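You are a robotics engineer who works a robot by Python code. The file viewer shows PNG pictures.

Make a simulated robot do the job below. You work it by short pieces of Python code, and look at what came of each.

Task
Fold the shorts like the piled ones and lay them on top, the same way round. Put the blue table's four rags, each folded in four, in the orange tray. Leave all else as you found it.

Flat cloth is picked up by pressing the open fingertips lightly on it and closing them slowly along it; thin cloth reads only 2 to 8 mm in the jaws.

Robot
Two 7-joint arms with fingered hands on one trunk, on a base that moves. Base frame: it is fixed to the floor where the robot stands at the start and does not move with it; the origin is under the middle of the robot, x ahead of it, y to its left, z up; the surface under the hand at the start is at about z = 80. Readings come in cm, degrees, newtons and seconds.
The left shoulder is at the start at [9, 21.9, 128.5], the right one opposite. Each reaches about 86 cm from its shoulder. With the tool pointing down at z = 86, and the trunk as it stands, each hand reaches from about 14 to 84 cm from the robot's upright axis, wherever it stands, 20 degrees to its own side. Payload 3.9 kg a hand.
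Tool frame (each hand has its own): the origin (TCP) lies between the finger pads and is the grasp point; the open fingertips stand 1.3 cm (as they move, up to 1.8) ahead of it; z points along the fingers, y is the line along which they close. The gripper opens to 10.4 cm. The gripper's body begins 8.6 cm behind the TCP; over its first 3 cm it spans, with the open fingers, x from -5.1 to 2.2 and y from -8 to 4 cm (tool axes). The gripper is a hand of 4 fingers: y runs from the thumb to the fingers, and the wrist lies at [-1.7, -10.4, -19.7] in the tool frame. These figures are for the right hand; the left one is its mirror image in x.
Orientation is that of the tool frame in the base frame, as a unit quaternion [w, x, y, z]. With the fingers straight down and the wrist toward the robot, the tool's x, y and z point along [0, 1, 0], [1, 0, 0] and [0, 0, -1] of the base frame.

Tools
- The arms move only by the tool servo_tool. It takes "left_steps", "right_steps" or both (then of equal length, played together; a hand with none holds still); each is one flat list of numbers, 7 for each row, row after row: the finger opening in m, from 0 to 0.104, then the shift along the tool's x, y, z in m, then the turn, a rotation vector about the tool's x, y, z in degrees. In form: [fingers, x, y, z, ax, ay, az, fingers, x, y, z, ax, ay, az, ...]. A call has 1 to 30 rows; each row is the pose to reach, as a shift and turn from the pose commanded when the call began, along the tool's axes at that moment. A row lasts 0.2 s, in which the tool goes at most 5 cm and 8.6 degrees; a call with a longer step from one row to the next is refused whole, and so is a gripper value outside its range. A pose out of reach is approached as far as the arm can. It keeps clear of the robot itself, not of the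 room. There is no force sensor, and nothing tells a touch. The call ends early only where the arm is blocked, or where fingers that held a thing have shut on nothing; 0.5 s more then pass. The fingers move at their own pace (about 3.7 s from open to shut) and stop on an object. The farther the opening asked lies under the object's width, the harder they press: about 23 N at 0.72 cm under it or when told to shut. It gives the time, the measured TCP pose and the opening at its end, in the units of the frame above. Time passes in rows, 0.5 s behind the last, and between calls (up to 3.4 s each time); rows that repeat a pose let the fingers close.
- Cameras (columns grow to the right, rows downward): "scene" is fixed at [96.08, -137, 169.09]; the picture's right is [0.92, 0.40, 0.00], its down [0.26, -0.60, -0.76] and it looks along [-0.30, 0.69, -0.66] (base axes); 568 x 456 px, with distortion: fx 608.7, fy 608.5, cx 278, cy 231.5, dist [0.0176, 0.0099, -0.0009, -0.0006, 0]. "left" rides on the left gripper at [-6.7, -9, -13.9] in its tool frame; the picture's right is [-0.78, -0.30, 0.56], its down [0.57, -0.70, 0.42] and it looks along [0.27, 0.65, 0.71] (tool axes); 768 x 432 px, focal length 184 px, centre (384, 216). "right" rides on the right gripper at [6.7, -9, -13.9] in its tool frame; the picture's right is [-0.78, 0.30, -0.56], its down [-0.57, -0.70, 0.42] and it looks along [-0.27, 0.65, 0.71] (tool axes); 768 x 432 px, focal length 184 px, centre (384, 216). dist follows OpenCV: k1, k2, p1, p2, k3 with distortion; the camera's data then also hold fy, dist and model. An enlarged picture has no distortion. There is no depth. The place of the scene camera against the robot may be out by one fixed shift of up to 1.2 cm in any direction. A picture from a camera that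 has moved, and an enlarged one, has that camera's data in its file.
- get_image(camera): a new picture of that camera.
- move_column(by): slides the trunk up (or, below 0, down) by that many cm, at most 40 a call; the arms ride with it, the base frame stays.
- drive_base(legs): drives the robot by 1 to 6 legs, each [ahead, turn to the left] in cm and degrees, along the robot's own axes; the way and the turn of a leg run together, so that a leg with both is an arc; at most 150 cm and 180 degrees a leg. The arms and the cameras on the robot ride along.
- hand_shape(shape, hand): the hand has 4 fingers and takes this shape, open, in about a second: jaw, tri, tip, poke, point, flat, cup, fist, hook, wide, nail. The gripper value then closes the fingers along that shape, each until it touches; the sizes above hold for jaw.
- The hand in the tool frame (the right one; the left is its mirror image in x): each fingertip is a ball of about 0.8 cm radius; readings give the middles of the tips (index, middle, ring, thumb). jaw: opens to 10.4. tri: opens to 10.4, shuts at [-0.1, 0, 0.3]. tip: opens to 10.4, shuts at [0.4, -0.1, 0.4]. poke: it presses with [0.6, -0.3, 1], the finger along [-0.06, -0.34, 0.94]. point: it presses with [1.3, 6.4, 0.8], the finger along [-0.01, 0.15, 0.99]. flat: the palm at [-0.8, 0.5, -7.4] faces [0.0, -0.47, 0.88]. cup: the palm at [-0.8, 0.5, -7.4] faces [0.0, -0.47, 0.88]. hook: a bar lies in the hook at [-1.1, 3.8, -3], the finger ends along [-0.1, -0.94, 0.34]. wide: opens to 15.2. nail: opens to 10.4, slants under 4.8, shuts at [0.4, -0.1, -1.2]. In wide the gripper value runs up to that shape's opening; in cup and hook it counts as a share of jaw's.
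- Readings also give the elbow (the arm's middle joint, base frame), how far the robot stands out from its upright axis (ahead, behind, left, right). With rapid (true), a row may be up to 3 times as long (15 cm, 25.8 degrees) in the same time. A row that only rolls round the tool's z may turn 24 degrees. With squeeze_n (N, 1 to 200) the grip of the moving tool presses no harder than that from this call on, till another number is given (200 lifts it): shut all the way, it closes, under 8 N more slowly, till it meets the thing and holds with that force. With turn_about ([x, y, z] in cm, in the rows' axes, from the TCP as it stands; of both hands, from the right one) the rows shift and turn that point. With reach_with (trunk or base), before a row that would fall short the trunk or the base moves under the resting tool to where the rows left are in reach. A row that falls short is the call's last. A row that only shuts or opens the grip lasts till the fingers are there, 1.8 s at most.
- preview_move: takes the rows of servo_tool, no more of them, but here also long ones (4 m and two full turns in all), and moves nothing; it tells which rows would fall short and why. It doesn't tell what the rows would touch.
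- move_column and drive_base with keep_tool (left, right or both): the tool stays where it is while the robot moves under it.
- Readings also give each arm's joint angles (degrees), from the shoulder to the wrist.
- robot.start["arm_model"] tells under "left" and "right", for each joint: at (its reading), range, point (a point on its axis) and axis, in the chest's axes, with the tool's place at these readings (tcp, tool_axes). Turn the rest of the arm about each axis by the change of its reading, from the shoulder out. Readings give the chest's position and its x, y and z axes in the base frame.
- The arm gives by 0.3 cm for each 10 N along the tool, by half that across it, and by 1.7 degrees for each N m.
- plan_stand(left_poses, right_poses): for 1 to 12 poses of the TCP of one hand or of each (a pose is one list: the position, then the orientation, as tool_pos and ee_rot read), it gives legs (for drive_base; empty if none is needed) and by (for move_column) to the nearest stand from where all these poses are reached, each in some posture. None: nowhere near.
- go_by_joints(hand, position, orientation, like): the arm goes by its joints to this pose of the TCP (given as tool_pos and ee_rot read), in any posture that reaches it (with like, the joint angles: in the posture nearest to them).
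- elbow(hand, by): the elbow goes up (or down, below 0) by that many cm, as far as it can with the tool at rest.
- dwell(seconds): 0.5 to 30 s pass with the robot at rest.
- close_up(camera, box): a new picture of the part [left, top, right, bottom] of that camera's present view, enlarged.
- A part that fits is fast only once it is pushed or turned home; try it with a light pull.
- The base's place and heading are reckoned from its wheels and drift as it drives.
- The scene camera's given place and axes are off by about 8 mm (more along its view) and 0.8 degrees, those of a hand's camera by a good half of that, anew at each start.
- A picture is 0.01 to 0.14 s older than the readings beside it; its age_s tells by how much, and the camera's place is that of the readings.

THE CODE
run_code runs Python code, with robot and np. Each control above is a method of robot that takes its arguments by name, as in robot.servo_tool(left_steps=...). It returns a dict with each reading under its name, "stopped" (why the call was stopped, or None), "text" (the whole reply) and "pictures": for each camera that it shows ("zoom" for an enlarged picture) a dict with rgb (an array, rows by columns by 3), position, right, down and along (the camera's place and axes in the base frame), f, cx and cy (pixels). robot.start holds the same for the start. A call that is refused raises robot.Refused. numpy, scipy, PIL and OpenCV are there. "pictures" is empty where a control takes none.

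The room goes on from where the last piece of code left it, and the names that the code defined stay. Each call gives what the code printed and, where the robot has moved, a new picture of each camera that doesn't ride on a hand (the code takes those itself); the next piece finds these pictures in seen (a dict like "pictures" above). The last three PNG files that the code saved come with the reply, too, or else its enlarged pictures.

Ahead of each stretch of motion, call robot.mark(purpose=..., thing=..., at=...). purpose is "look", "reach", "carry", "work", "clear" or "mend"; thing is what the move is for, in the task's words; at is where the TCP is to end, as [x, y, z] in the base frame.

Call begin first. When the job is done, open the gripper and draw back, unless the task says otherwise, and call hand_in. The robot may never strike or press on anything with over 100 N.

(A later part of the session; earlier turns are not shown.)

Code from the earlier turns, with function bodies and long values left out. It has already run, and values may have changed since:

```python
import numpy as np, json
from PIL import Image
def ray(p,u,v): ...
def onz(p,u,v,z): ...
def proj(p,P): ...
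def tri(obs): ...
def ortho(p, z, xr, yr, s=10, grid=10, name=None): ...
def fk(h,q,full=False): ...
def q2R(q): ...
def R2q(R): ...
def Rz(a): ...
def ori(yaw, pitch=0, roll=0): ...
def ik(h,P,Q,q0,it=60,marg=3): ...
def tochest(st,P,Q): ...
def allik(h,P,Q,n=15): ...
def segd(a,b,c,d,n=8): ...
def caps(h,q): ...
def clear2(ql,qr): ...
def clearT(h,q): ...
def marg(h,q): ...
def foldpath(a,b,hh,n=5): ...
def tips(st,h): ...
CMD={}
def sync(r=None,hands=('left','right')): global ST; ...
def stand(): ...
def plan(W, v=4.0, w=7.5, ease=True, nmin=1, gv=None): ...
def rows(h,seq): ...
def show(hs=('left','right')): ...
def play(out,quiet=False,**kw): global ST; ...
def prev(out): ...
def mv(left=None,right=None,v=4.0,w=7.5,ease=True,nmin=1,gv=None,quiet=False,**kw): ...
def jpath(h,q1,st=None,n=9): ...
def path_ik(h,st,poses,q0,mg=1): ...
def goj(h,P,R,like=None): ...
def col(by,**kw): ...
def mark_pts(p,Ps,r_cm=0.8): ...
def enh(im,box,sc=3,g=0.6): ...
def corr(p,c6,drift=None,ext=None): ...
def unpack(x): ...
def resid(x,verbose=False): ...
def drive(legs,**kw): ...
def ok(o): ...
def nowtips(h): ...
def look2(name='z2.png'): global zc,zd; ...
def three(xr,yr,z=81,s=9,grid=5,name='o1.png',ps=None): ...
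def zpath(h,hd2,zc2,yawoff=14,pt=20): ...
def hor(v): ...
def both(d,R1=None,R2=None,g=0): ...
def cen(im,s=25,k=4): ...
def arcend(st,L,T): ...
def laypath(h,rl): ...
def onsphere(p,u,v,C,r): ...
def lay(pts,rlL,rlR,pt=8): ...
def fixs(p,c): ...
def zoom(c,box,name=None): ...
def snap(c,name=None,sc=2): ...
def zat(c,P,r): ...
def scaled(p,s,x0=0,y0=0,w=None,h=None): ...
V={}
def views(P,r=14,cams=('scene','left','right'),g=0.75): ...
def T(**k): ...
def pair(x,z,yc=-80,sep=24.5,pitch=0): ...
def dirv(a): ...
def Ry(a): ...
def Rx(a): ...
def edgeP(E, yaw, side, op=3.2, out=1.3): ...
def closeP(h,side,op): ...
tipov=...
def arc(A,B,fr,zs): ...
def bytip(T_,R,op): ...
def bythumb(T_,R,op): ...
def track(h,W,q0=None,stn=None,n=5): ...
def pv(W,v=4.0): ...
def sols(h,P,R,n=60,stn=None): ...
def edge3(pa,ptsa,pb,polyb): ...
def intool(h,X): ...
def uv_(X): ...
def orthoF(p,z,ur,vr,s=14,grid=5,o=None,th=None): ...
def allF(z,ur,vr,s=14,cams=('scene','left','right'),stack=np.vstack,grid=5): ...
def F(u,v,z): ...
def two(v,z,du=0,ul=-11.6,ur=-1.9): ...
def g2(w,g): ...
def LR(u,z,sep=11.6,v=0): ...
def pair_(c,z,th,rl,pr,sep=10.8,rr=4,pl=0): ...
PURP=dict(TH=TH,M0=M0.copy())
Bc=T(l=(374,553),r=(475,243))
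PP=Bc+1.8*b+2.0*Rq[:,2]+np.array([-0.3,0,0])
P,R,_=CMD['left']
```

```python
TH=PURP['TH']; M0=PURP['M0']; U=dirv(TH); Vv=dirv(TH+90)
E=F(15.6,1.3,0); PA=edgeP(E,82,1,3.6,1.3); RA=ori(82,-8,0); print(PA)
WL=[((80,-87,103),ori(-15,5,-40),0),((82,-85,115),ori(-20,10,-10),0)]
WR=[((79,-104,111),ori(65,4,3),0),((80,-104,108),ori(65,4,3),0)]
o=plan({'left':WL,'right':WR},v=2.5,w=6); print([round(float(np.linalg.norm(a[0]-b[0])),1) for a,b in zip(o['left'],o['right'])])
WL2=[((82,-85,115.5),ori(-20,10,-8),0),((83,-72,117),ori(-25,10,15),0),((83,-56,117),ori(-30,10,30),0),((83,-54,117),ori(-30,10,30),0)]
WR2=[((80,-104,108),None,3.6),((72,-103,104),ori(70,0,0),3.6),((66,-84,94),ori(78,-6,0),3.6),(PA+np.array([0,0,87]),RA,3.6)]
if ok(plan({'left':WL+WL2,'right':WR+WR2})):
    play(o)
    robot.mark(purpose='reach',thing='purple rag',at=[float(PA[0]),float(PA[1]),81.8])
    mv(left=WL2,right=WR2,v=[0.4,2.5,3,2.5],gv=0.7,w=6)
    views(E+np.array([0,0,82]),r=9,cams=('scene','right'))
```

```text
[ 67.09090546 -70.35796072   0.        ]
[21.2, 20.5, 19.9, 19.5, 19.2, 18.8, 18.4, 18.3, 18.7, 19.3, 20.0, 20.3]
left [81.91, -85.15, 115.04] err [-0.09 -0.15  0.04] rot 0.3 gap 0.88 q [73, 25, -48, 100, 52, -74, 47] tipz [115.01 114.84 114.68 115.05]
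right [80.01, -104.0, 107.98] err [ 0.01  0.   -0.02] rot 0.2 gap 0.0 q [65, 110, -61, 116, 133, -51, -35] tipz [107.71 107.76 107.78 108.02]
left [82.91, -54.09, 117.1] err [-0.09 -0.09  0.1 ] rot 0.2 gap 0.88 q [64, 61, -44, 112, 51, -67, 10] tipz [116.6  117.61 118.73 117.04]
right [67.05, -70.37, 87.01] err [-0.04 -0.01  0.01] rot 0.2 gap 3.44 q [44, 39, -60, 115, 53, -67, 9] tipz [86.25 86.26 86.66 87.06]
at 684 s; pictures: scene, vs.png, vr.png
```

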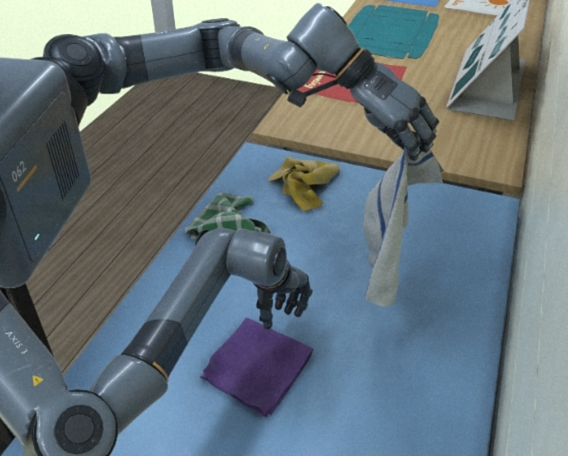

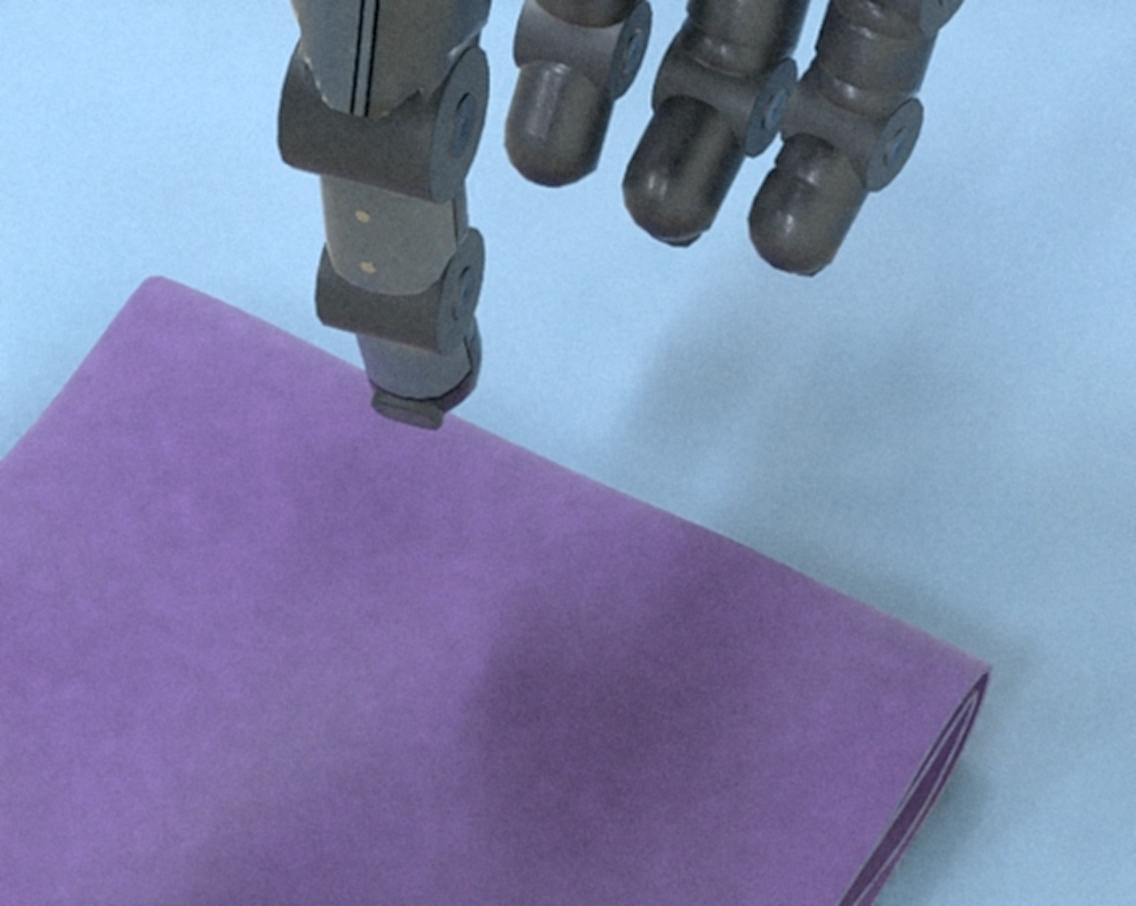

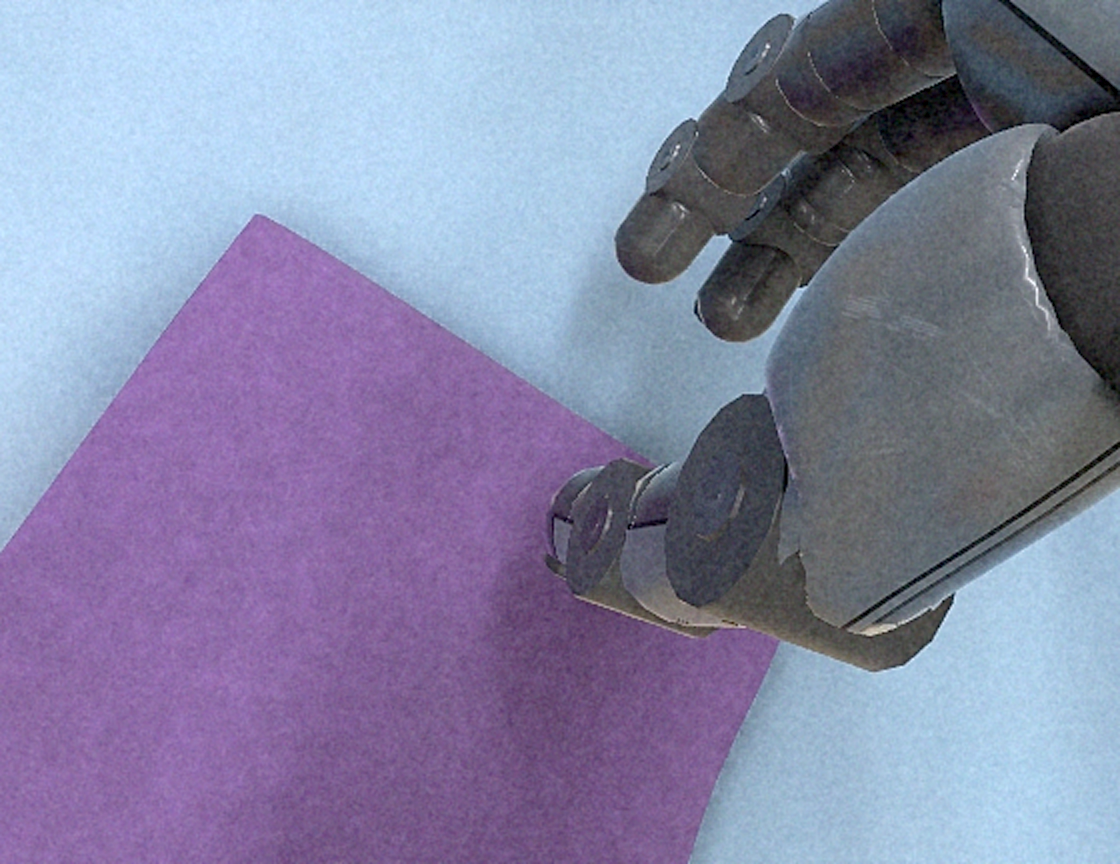

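```python
FA=T(s=(155,277),r=(258,214)); FB=onz(V['s'],990,668,FA[2]); print(FB,np.degrees(np.arctan2(*(FB-FA)[1::-1]))+90)
E=(FA+FB)/2; PA=edgeP(E,82,1,3.6,1.3); print(E,PA)
mv(right=[(PA+np.array([0,0,81.75]),RA,3.6)],v=1.3)
views(E,r=6,cams=('scene',))
```

```text
[ 60.3 -68.9  82.3] [0.06 0.06]
[ 74.57784644 -70.9026875   82.27210467] 82.07595231659286
[ 67.44068173 -69.90927065  82.27210467] [ 67.2597567  -71.19661914   0.        ]
right [67.22, -71.21, 81.83] err [-0.04 -0.01  0.08] rot 0.2 gap 3.48 q [40, 38, -63, 110, 49, -62, 7] tipz [81.08 81.09 81.49 81.87]
at 687 s; pictures: scene, vs.png
```

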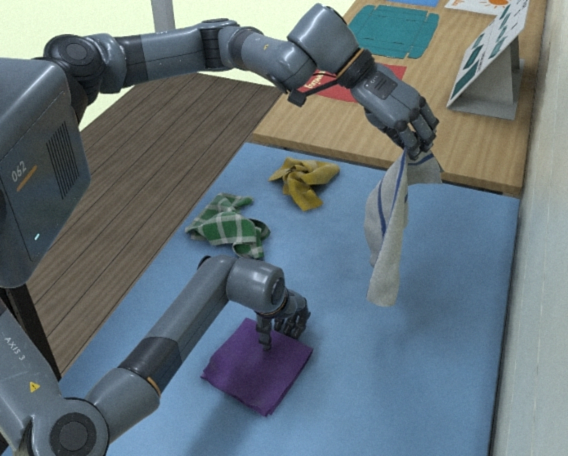

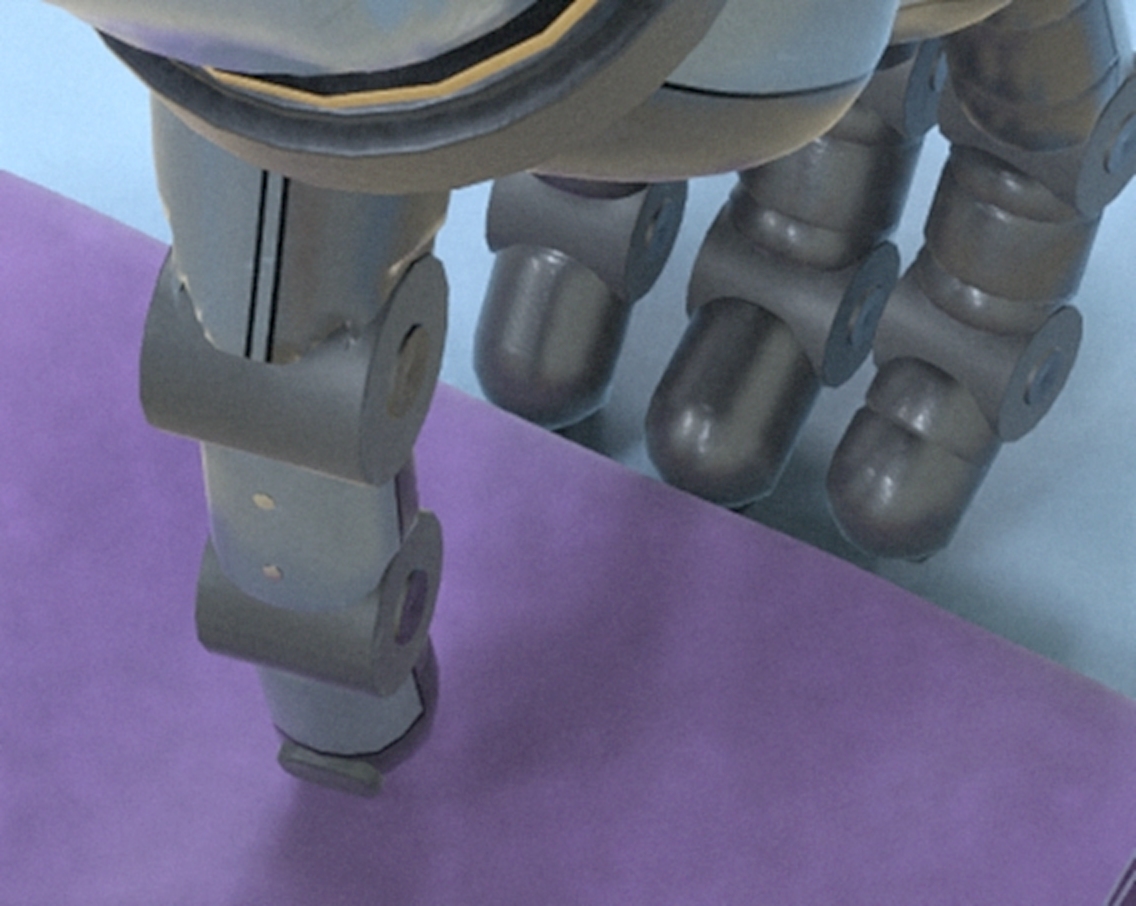

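```python
c=closeP('right',1,3.6); c[0]=(c[0][0]+np.array([0,0,0.1]),None,0)
mv(right=c,v=0.25,gv=0.4,ease=False)
P=CMD['right'][0]
robot.mark(purpose='carry',thing='purple rag',at=[94,-144,84])
mv(right=[(P+np.array([0,0,3]),None,0),(P+np.array([0,0,10])-4*dirv(82),ori(82,-3,0),0),(P+np.array([0,0,17.5])-10*dirv(82),ori(78,0,0),0)],v=[1.0,1.8,2.2])
views(CMD['right'][0]-np.array([0,0,7]),r=12)
```

```text
right [66.98, -72.82, 81.92] err [-0.06 -0.04  0.07] rot 0.2 gap 0.72 q [38, 41, -62, 113, 49, -62, 6] tipz [81.36 81.49 81.81 82.  ]
right [65.55, -82.75, 99.34] err [-0.1  -0.07 -0.01] rot 0.2 gap 0.6 q [31, 70, -34, 143, 72, -63, 10] tipz [98.94 99.05 99.34 99.45]
at 695 s; pictures: scene, vs.png, vl.png, vr.png
```

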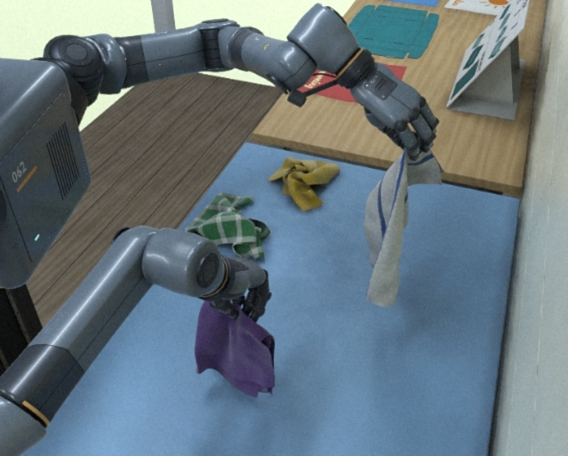

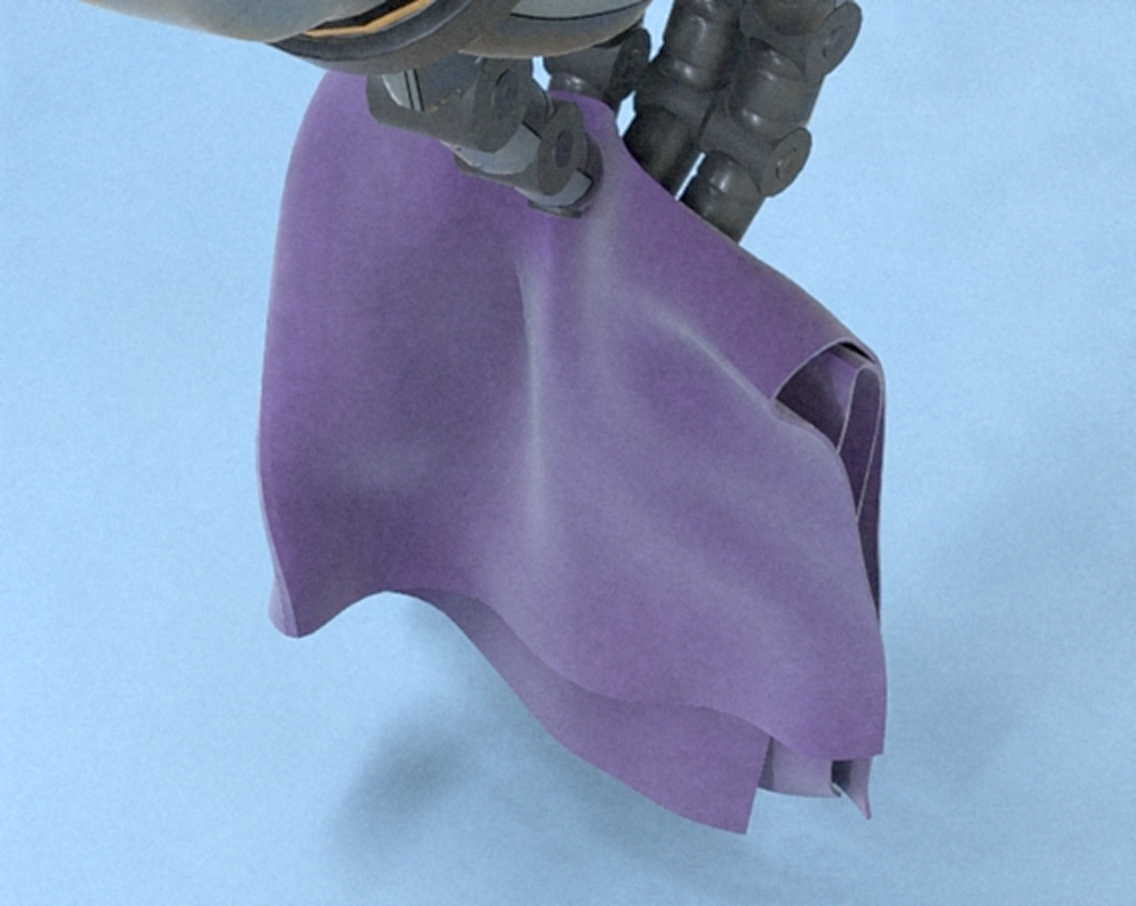

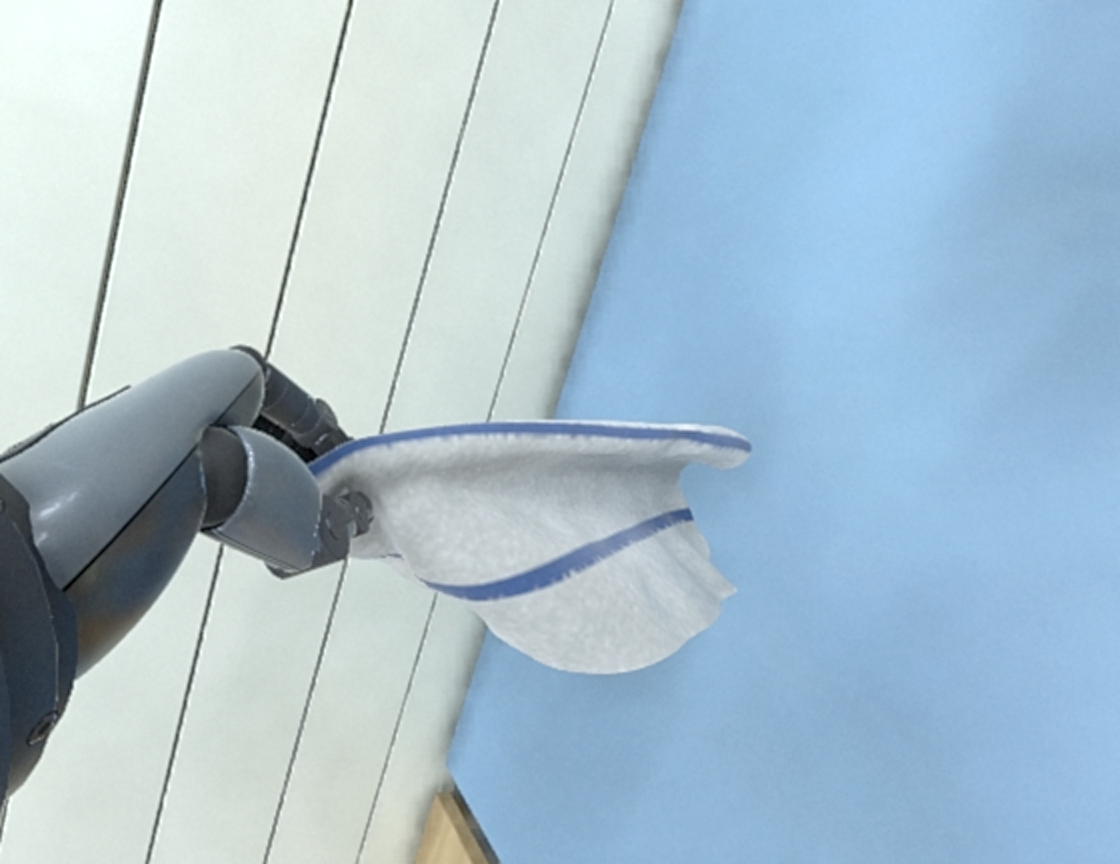

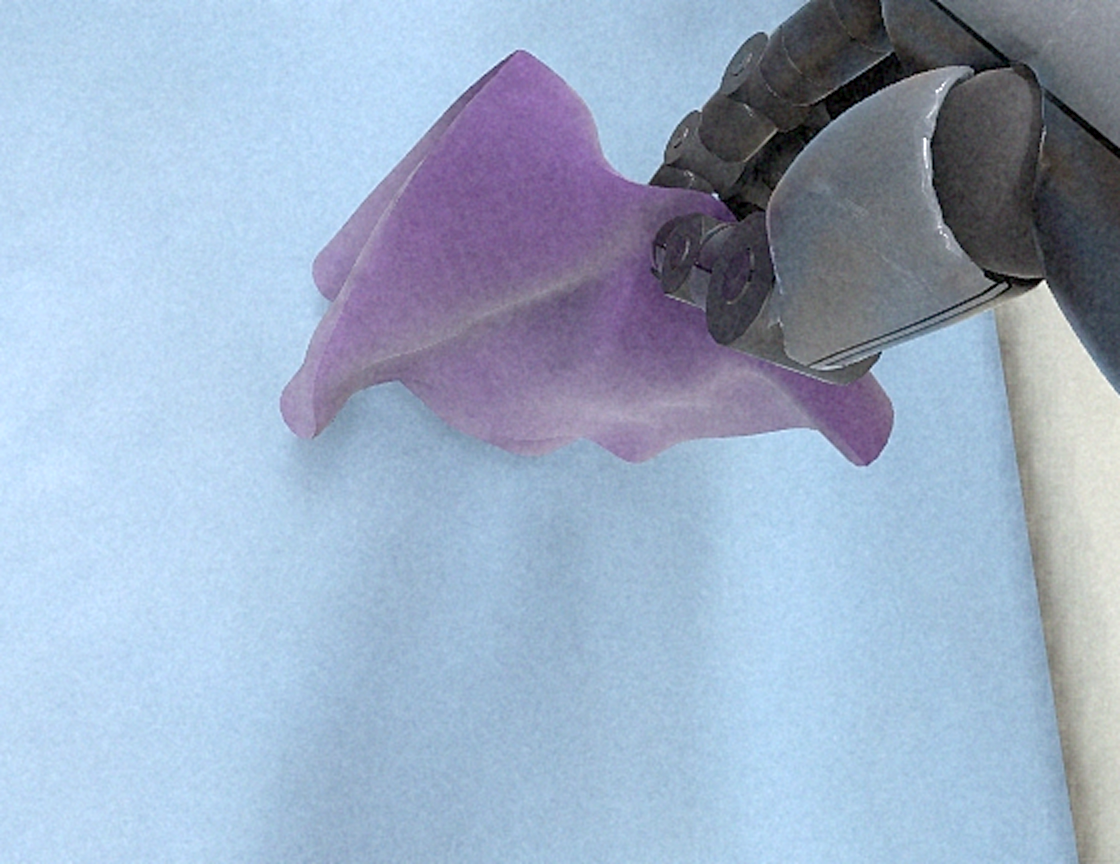

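```python
def traypath(y,x1,z1,yaw=2,pit=6):
    # y centre; x1,z1 final TCP
    W=[((76.5,y,97.3),ori(yaw,0,0),0),((80.5,y,94.3),ori(yaw,0,0),0),((85,y,91.2),ori(yaw,0,0),0),((88.5,y,max(88.7,z1+2.5)),ori(yaw,2,0),0),((92.3,y,max(86.3,z1+1.5)),ori(yaw,4,0),0),((x1,y,z1),ori(yaw,pit,0),0)]
    return W
W=[((71,-105,101),ori(45,0,0),0),((73.5,-128,101),ori(14,0,0),0),((73.3,-143.5,99.8),ori(2,0,0),0)]
W2=traypath(-144,95.6,83.8)
if ok(plan({'right':W+W2})):
    mv(right=W+W2,v=[3,3,2.2,1.4,1.4,1.4,1.3,1.2,1.0],w=6)
    views((89,-144,83),r=13,cams=('right',))
    Image.fromarray(ortho(V['r'],82.0,(78,102),(-158,-131),s=26,grid=2)).save('o1.png')
```

```text
right hand would fall short: row 25 (row 25: the arm is stretched; short by 1.4 cm and 1.0 degrees; the last pose is in reach with the trunk moved by -5.0 cm; with reach_with the robot looks for a place from which the rows are in reach)
at 696 s; pictures: scene
```

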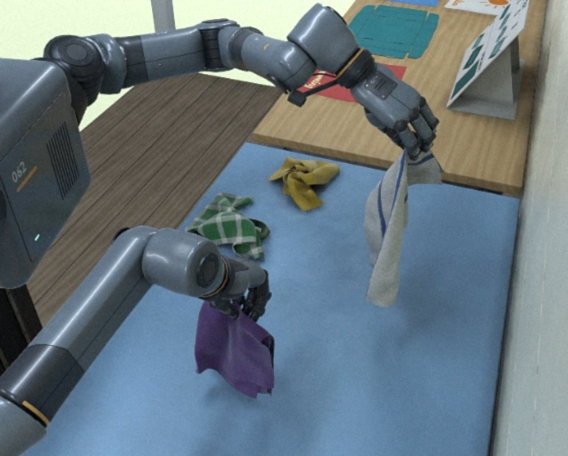

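```python
W=[((71,-105,101),ori(45,0,0),0),((73.5,-127,101),ori(14,0,0),0),((73.3,-142,99.8),ori(2,0,0),0)]
W2=traypath(-142.3,95.2,83.9,pit=8)
if ok(plan({'right':W+W2})):
    mv(right=W+W2,v=[3,3,2.2,1.4,1.4,1.4,1.3,1.2,1.0],w=6)
    views((89,-144,83),r=13,cams=('right',))
    Image.fromarray(ortho(V['r'],82.0,(78,102),(-158,-131),s=26,grid=2)).save('o1.png')
```

```text
right [95.2, -142.26, 83.88] err [ 0.    0.04 -0.02] rot 0.2 gap 0.56 q [30, 52, 23, 34, 55, -51, -40] tipz [83.66 83.73 83.96 83.97]
at 706 s; pictures: scene, vr.png, o1.png
```

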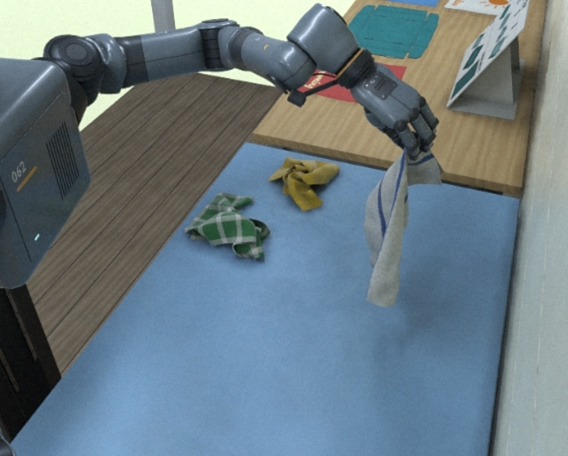

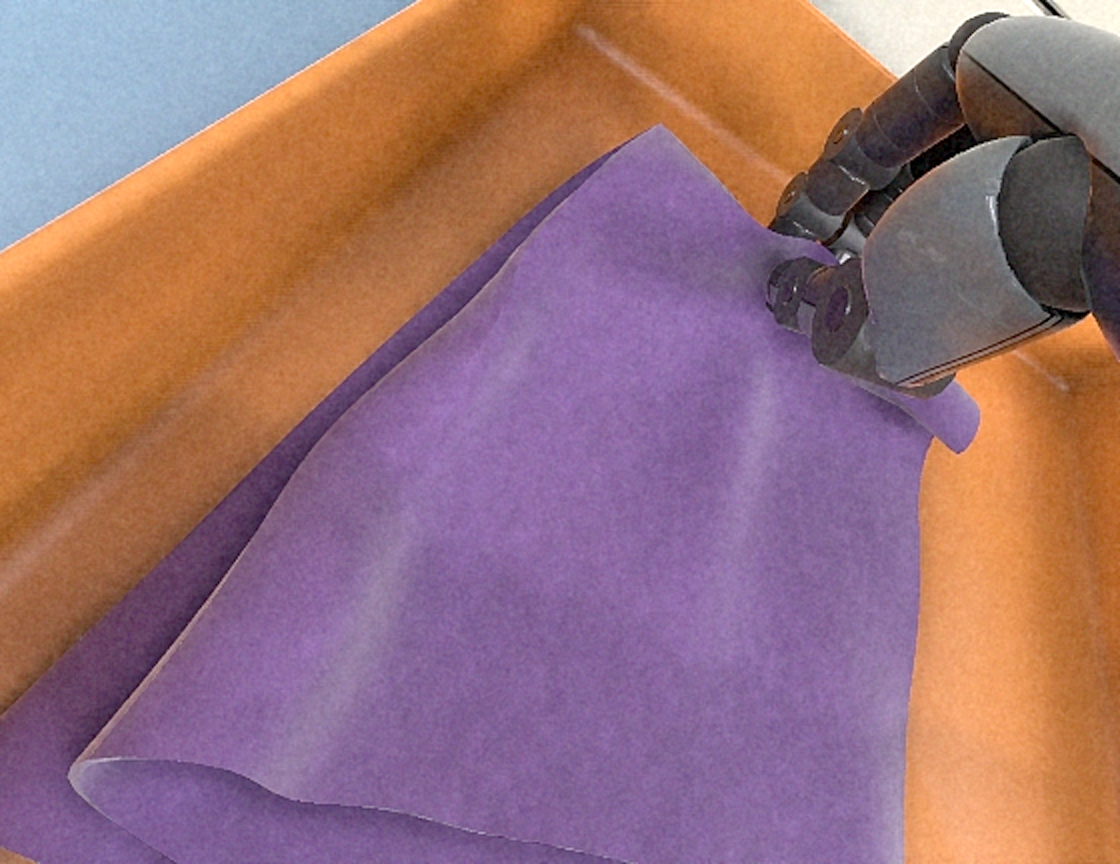

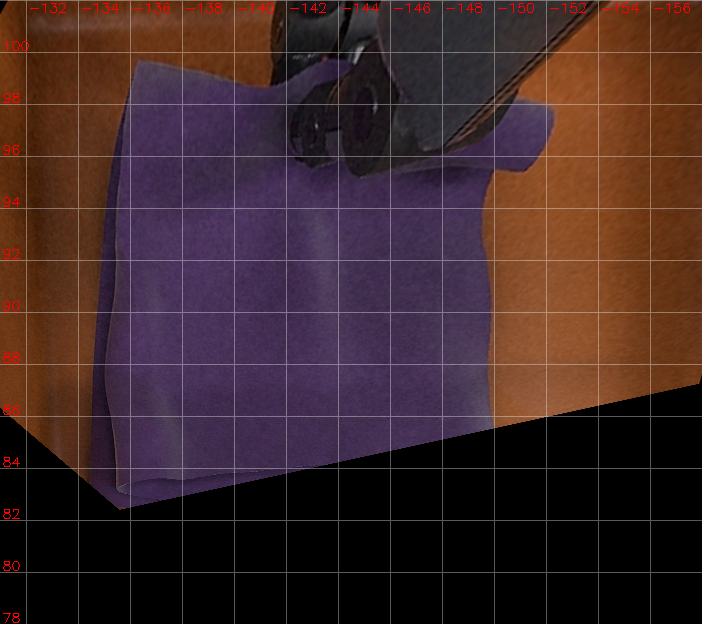

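```python
W=[((95.3,-142.3,83.5),ori(2,9,0),2.0),((98.0,-142.3,83.9),ori(2,20,0),2.4),((97,-142,89.5),ori(2,18,0),3),((85,-145,96),ori(-10,4,0),4)]
o=plan({'right':W},v=[0.3,0.9,2,3],gv=0.45,w=4,ease=False)
if ok(o):
    robot.mark(purpose='clear',thing='purple rag',at=[85,-145,96])
    play(o)
    views((89,-143,82),r=12,cams=('right',))
    Image.fromarray(ortho(V['r'],82.0,(78,102),(-158,-131),s=26,grid=2)).save('o1.png')
```

```text
right [84.95, -145.07, 96.02] err [-0.05 -0.07  0.02] rot 0.4 gap 3.8 q [5, 48, 40, 80, 42, -75, -10] tipz [95.86 95.86 96.19 95.57]
at 710 s; pictures: scene, vr.png, o1.png
```

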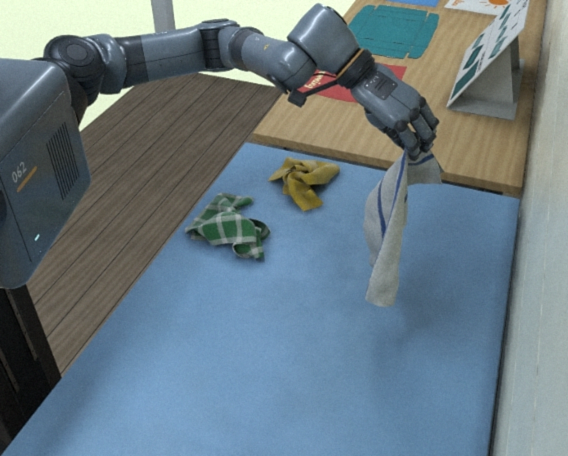

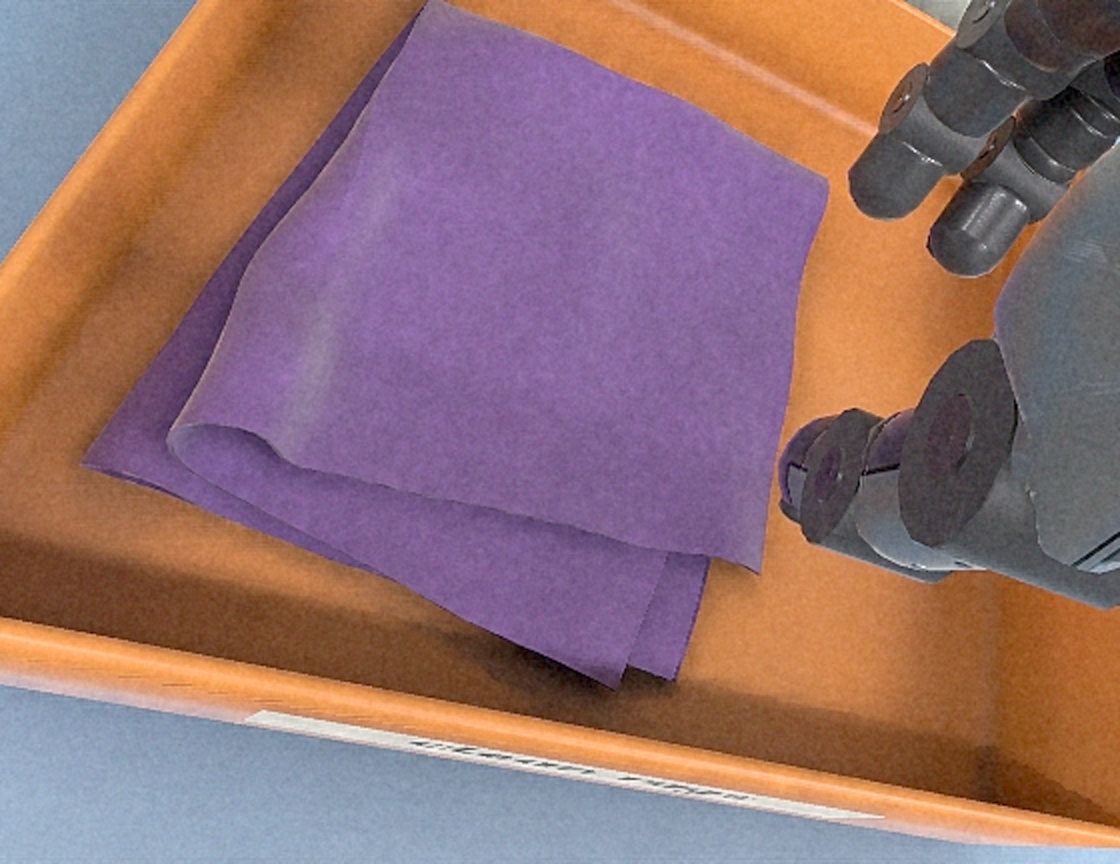

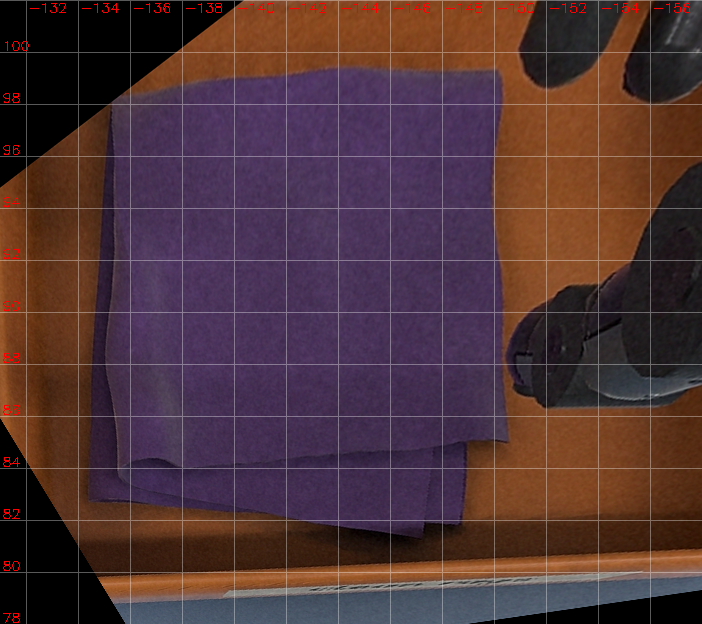

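```python
Rt=ori(-72,22,0)
print(onz(V['r'],760,575,81.4),onz(V['r'],780,430,81.5),onz(V['r'],675,680,81.3),onz(V['r'],707,560,81.3),onz(V['r'],617,690,81.7))
W=[bythumb((87.4,-149.8,86),Rt,3),bythumb((87.4,-149.8,81.85),Rt,3)]
o=plan({'right':W},v=[3,1.0])
if ok(o):
    robot.mark(purpose='mend',thing='purple rag',at=[float(x) for x in W[-1][0]])
    play(o)
    views((86,-149,82),r=7,cams=('right',))
    Image.fromarray(tipov('right',V['r'],(86,-149),81.5,7)).save('o1.png')
```

```text
[  85.17627935 -150.86273611   81.4       ] [  89.52198189 -150.52010976   81.5       ] [  81.99786988 -149.03003556   81.3       ] [  85.13282861 -149.15143182   81.3       ] [  81.35856981 -147.36644534   81.7       ]
right [88.12, -151.67, 83.42] err [0.1  0.05 0.43] rot 0.2 gap 3.0 q [20, 36, 28, 44, -36, -50, 75] tipz [83.88 83.94 84.29 82.35]
at 715 s; pictures: scene, vr.png, o1.png
```

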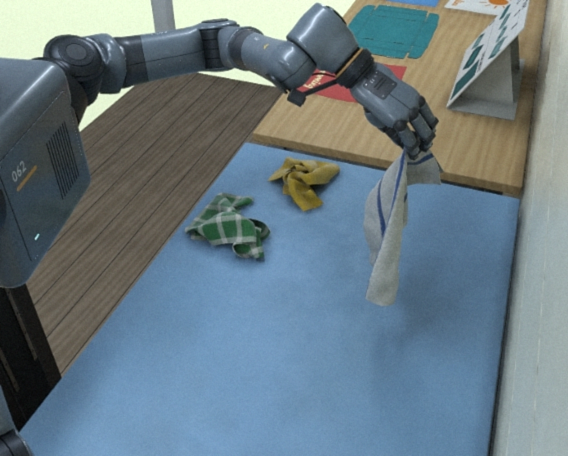

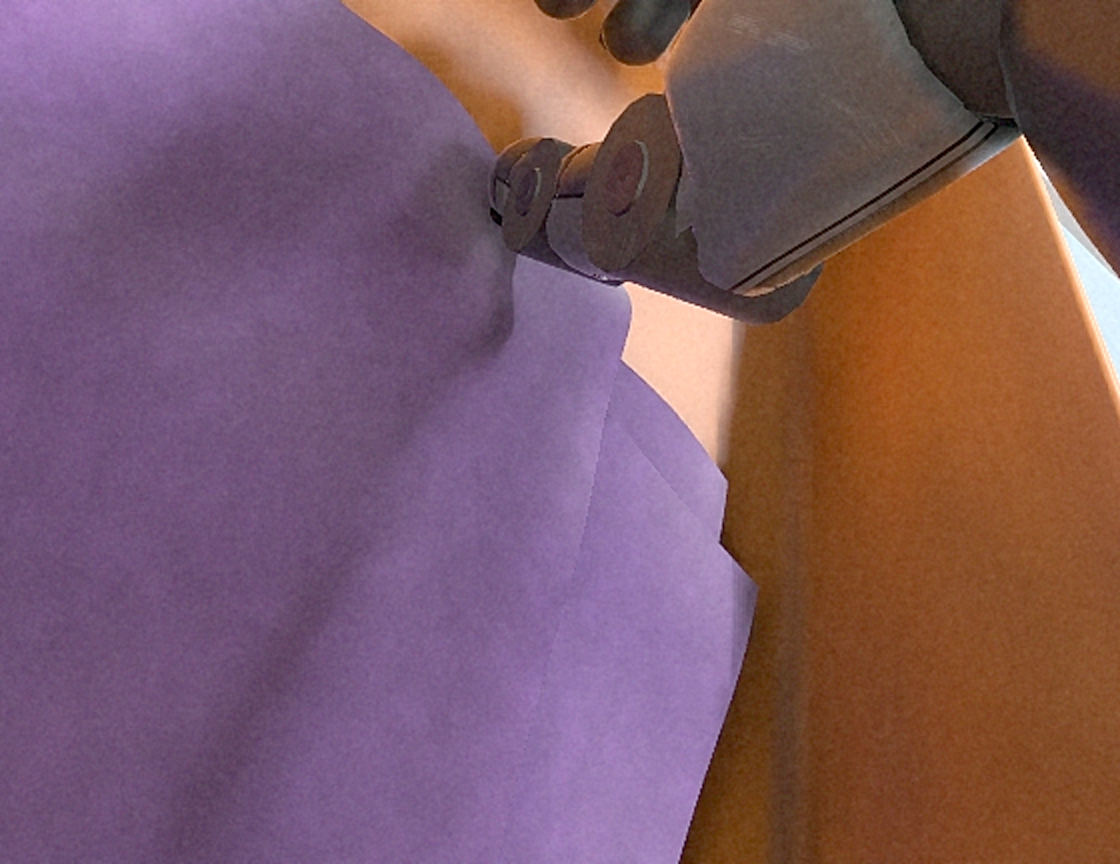

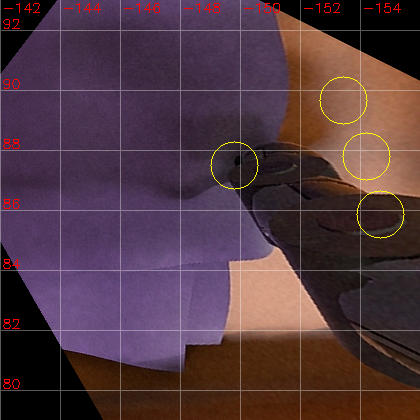

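```python
W=[bythumb((87.4,-149.8,82.6),Rt,3),bythumb((87.3,-150.4,82.5),Rt,3),bythumb((87.2,-150.4,82.12),Rt,3),bythumb((84.5,-149.8,82.12),Rt,3)]
mv(right=W,v=[0.6,0.5,0.3,0.5],ease=False)
views((85,-149,82),r=8,cams=('right',))
Image.fromarray(tipov('right',V['r'],(86,-149),81.5,7)).save('o1.png')
```

```text
right [85.18, -151.74, 83.57] err [ 0.06 -0.02  0.31] rot 0.3 gap 3.04 q [13, 33, 31, 55, -34, -53, 71] tipz [84.03 84.1  84.44 82.38]
at 718 s; pictures: scene, vr.png, o1.png
```

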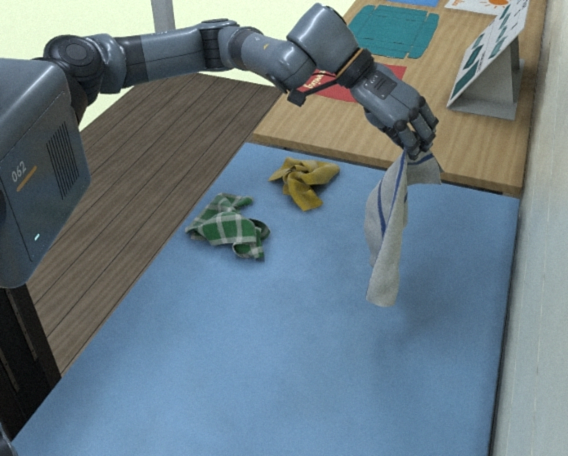

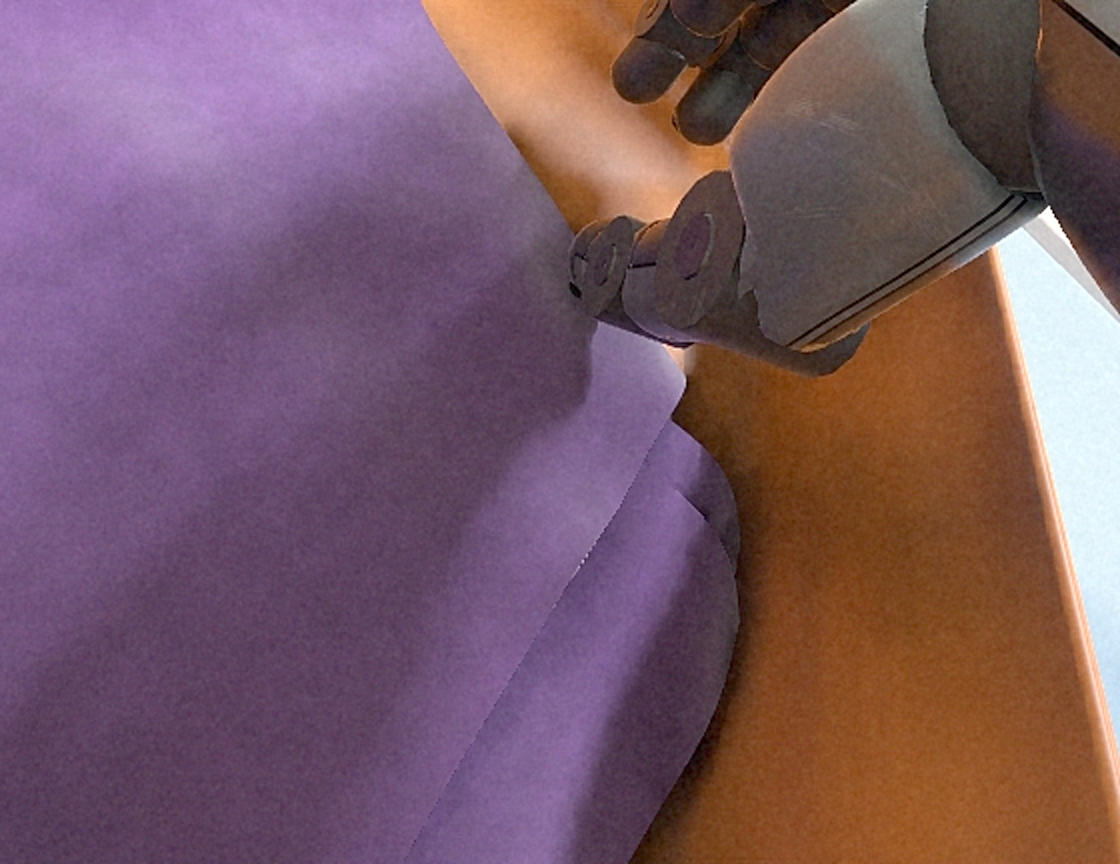

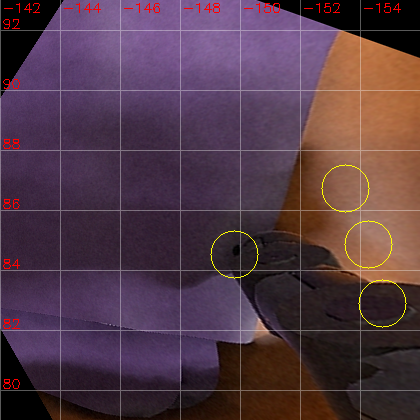

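```python
import inspect
views([88,-145,82],r=16,cams=('scene','right'))
show()
```

```text
left [82.85, -54.05, 117.14] err [-0.15 -0.05  0.14] rot 0.2 gap 0.88 q [64, 61, -44, 112, 51, -67, 10] tipz [116.64 117.65 118.77 117.08]
right [85.18, -151.74, 83.57] err [ 0.06 -0.02  0.31] rot 0.3 gap 3.04 q [13, 33, 31, 55, -34, -53, 71] tipz [84.03 84.1  84.44 82.38]
at 718 s; pictures: vs.png, vr.png
```

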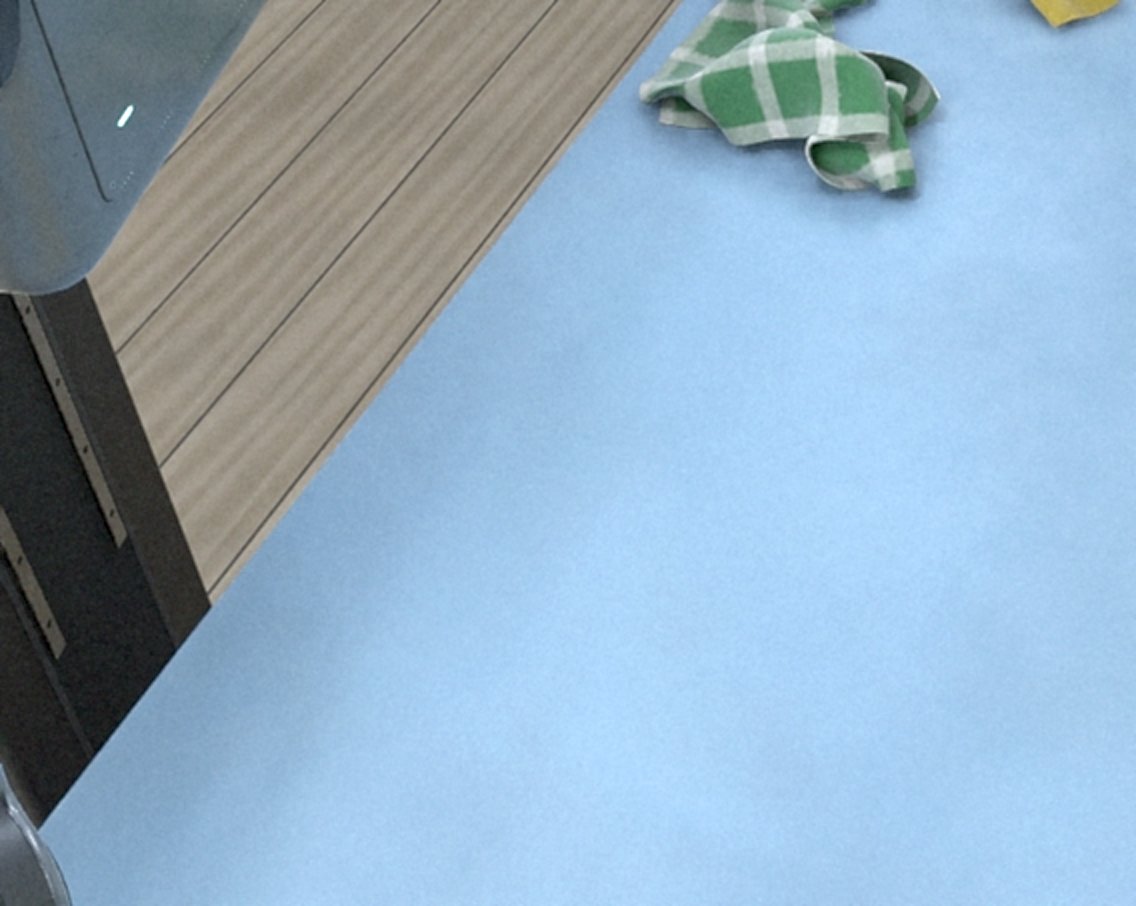

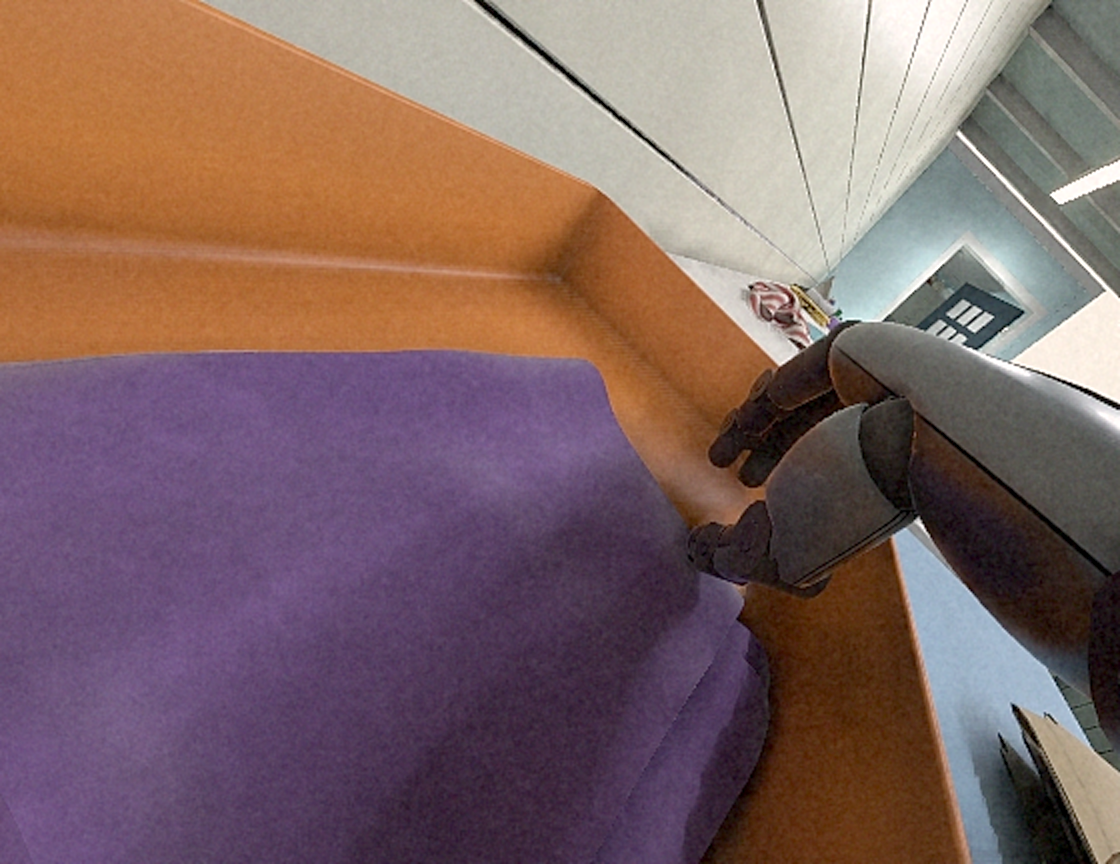

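```python
p=snap('right')
im=ortho(p,81.9,(74,104),(-162,-130),s=28,grid=2)
im=(255*(im/255.)**0.6).astype(np.uint8)
Image.fromarray(im).save('o1.png')
z=zat('right',[82,-146,82],6)
im=(255*(z['rgb']/255.)**0.55).astype(np.uint8); Image.fromarray(im).save('z1.png')
```

```text
at 718 s; pictures: o1.png, z1.png
```

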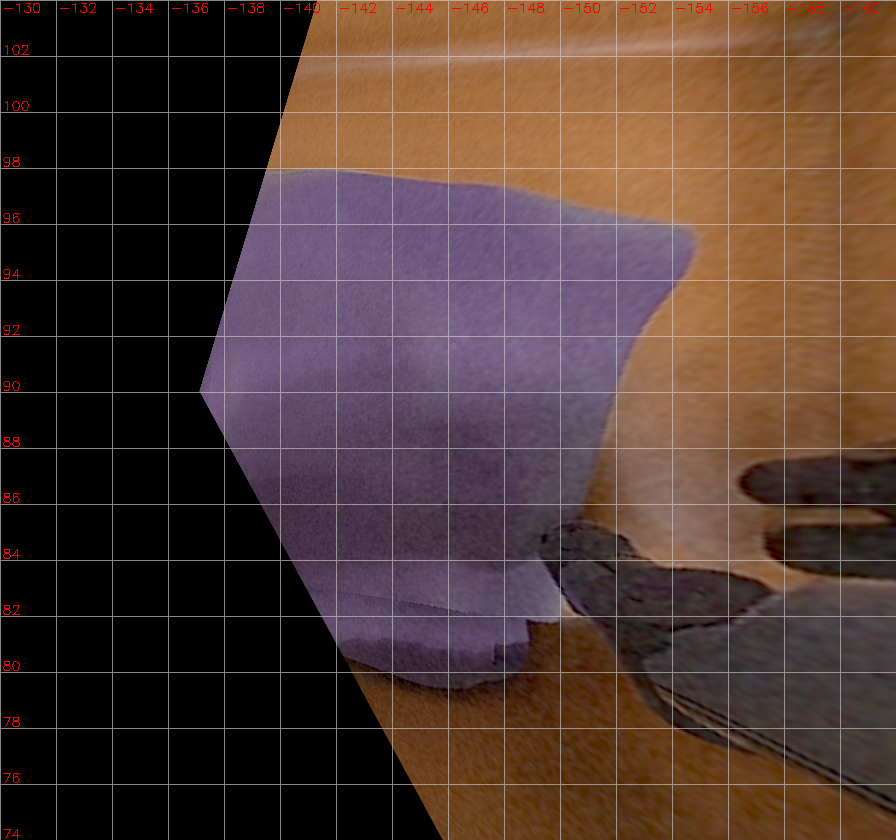

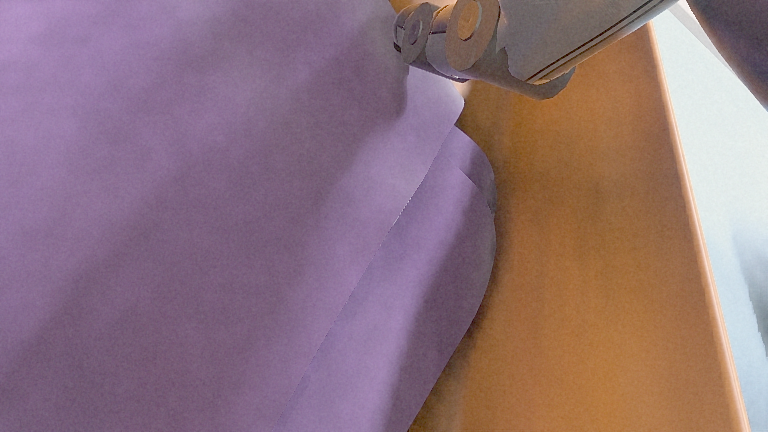

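```python
P,R,g=CMD['right']
robot.mark(purpose='mend',thing='purple rag',at=[86.6,-151.7,83.3])
mv(right=[(P+[1.5,0,0],R,3.0)],v=0.5,quiet=True)
robot.mark(purpose='clear',thing='purple rag',at=[84,-143,97])
W={'right':[(P+[1.5,0,2.5],R,3.0),((86,-149,92),ori(-50,14,0),3.2),((84,-143,97),ori(-10,4,0),3.6)]}
o=plan(W,v=2.5)
if ok(o): play(o)
p=snap('right')
im=ortho(p,81.9,(74,106),(-162,-128),s=26,grid=2)
im=(255*(im/255.)**0.6).astype(np.uint8)
Image.fromarray(im).save('o1.png')
z=zat('right',[89,-143,82],13)
im=(255*(z['rgb']/255.)**0.6).astype(np.uint8); Image.fromarray(im).save('z1.png')
```

```text
right [84.03, -143.03, 96.97] err [ 0.03 -0.03 -0.03] rot 0.3 gap 3.48 q [5, 45, 42, 87, 39, -79, -8] tipz [96.77 96.71 97.18 96.43]
at 722 s; pictures: scene, o1.png, z1.png
```

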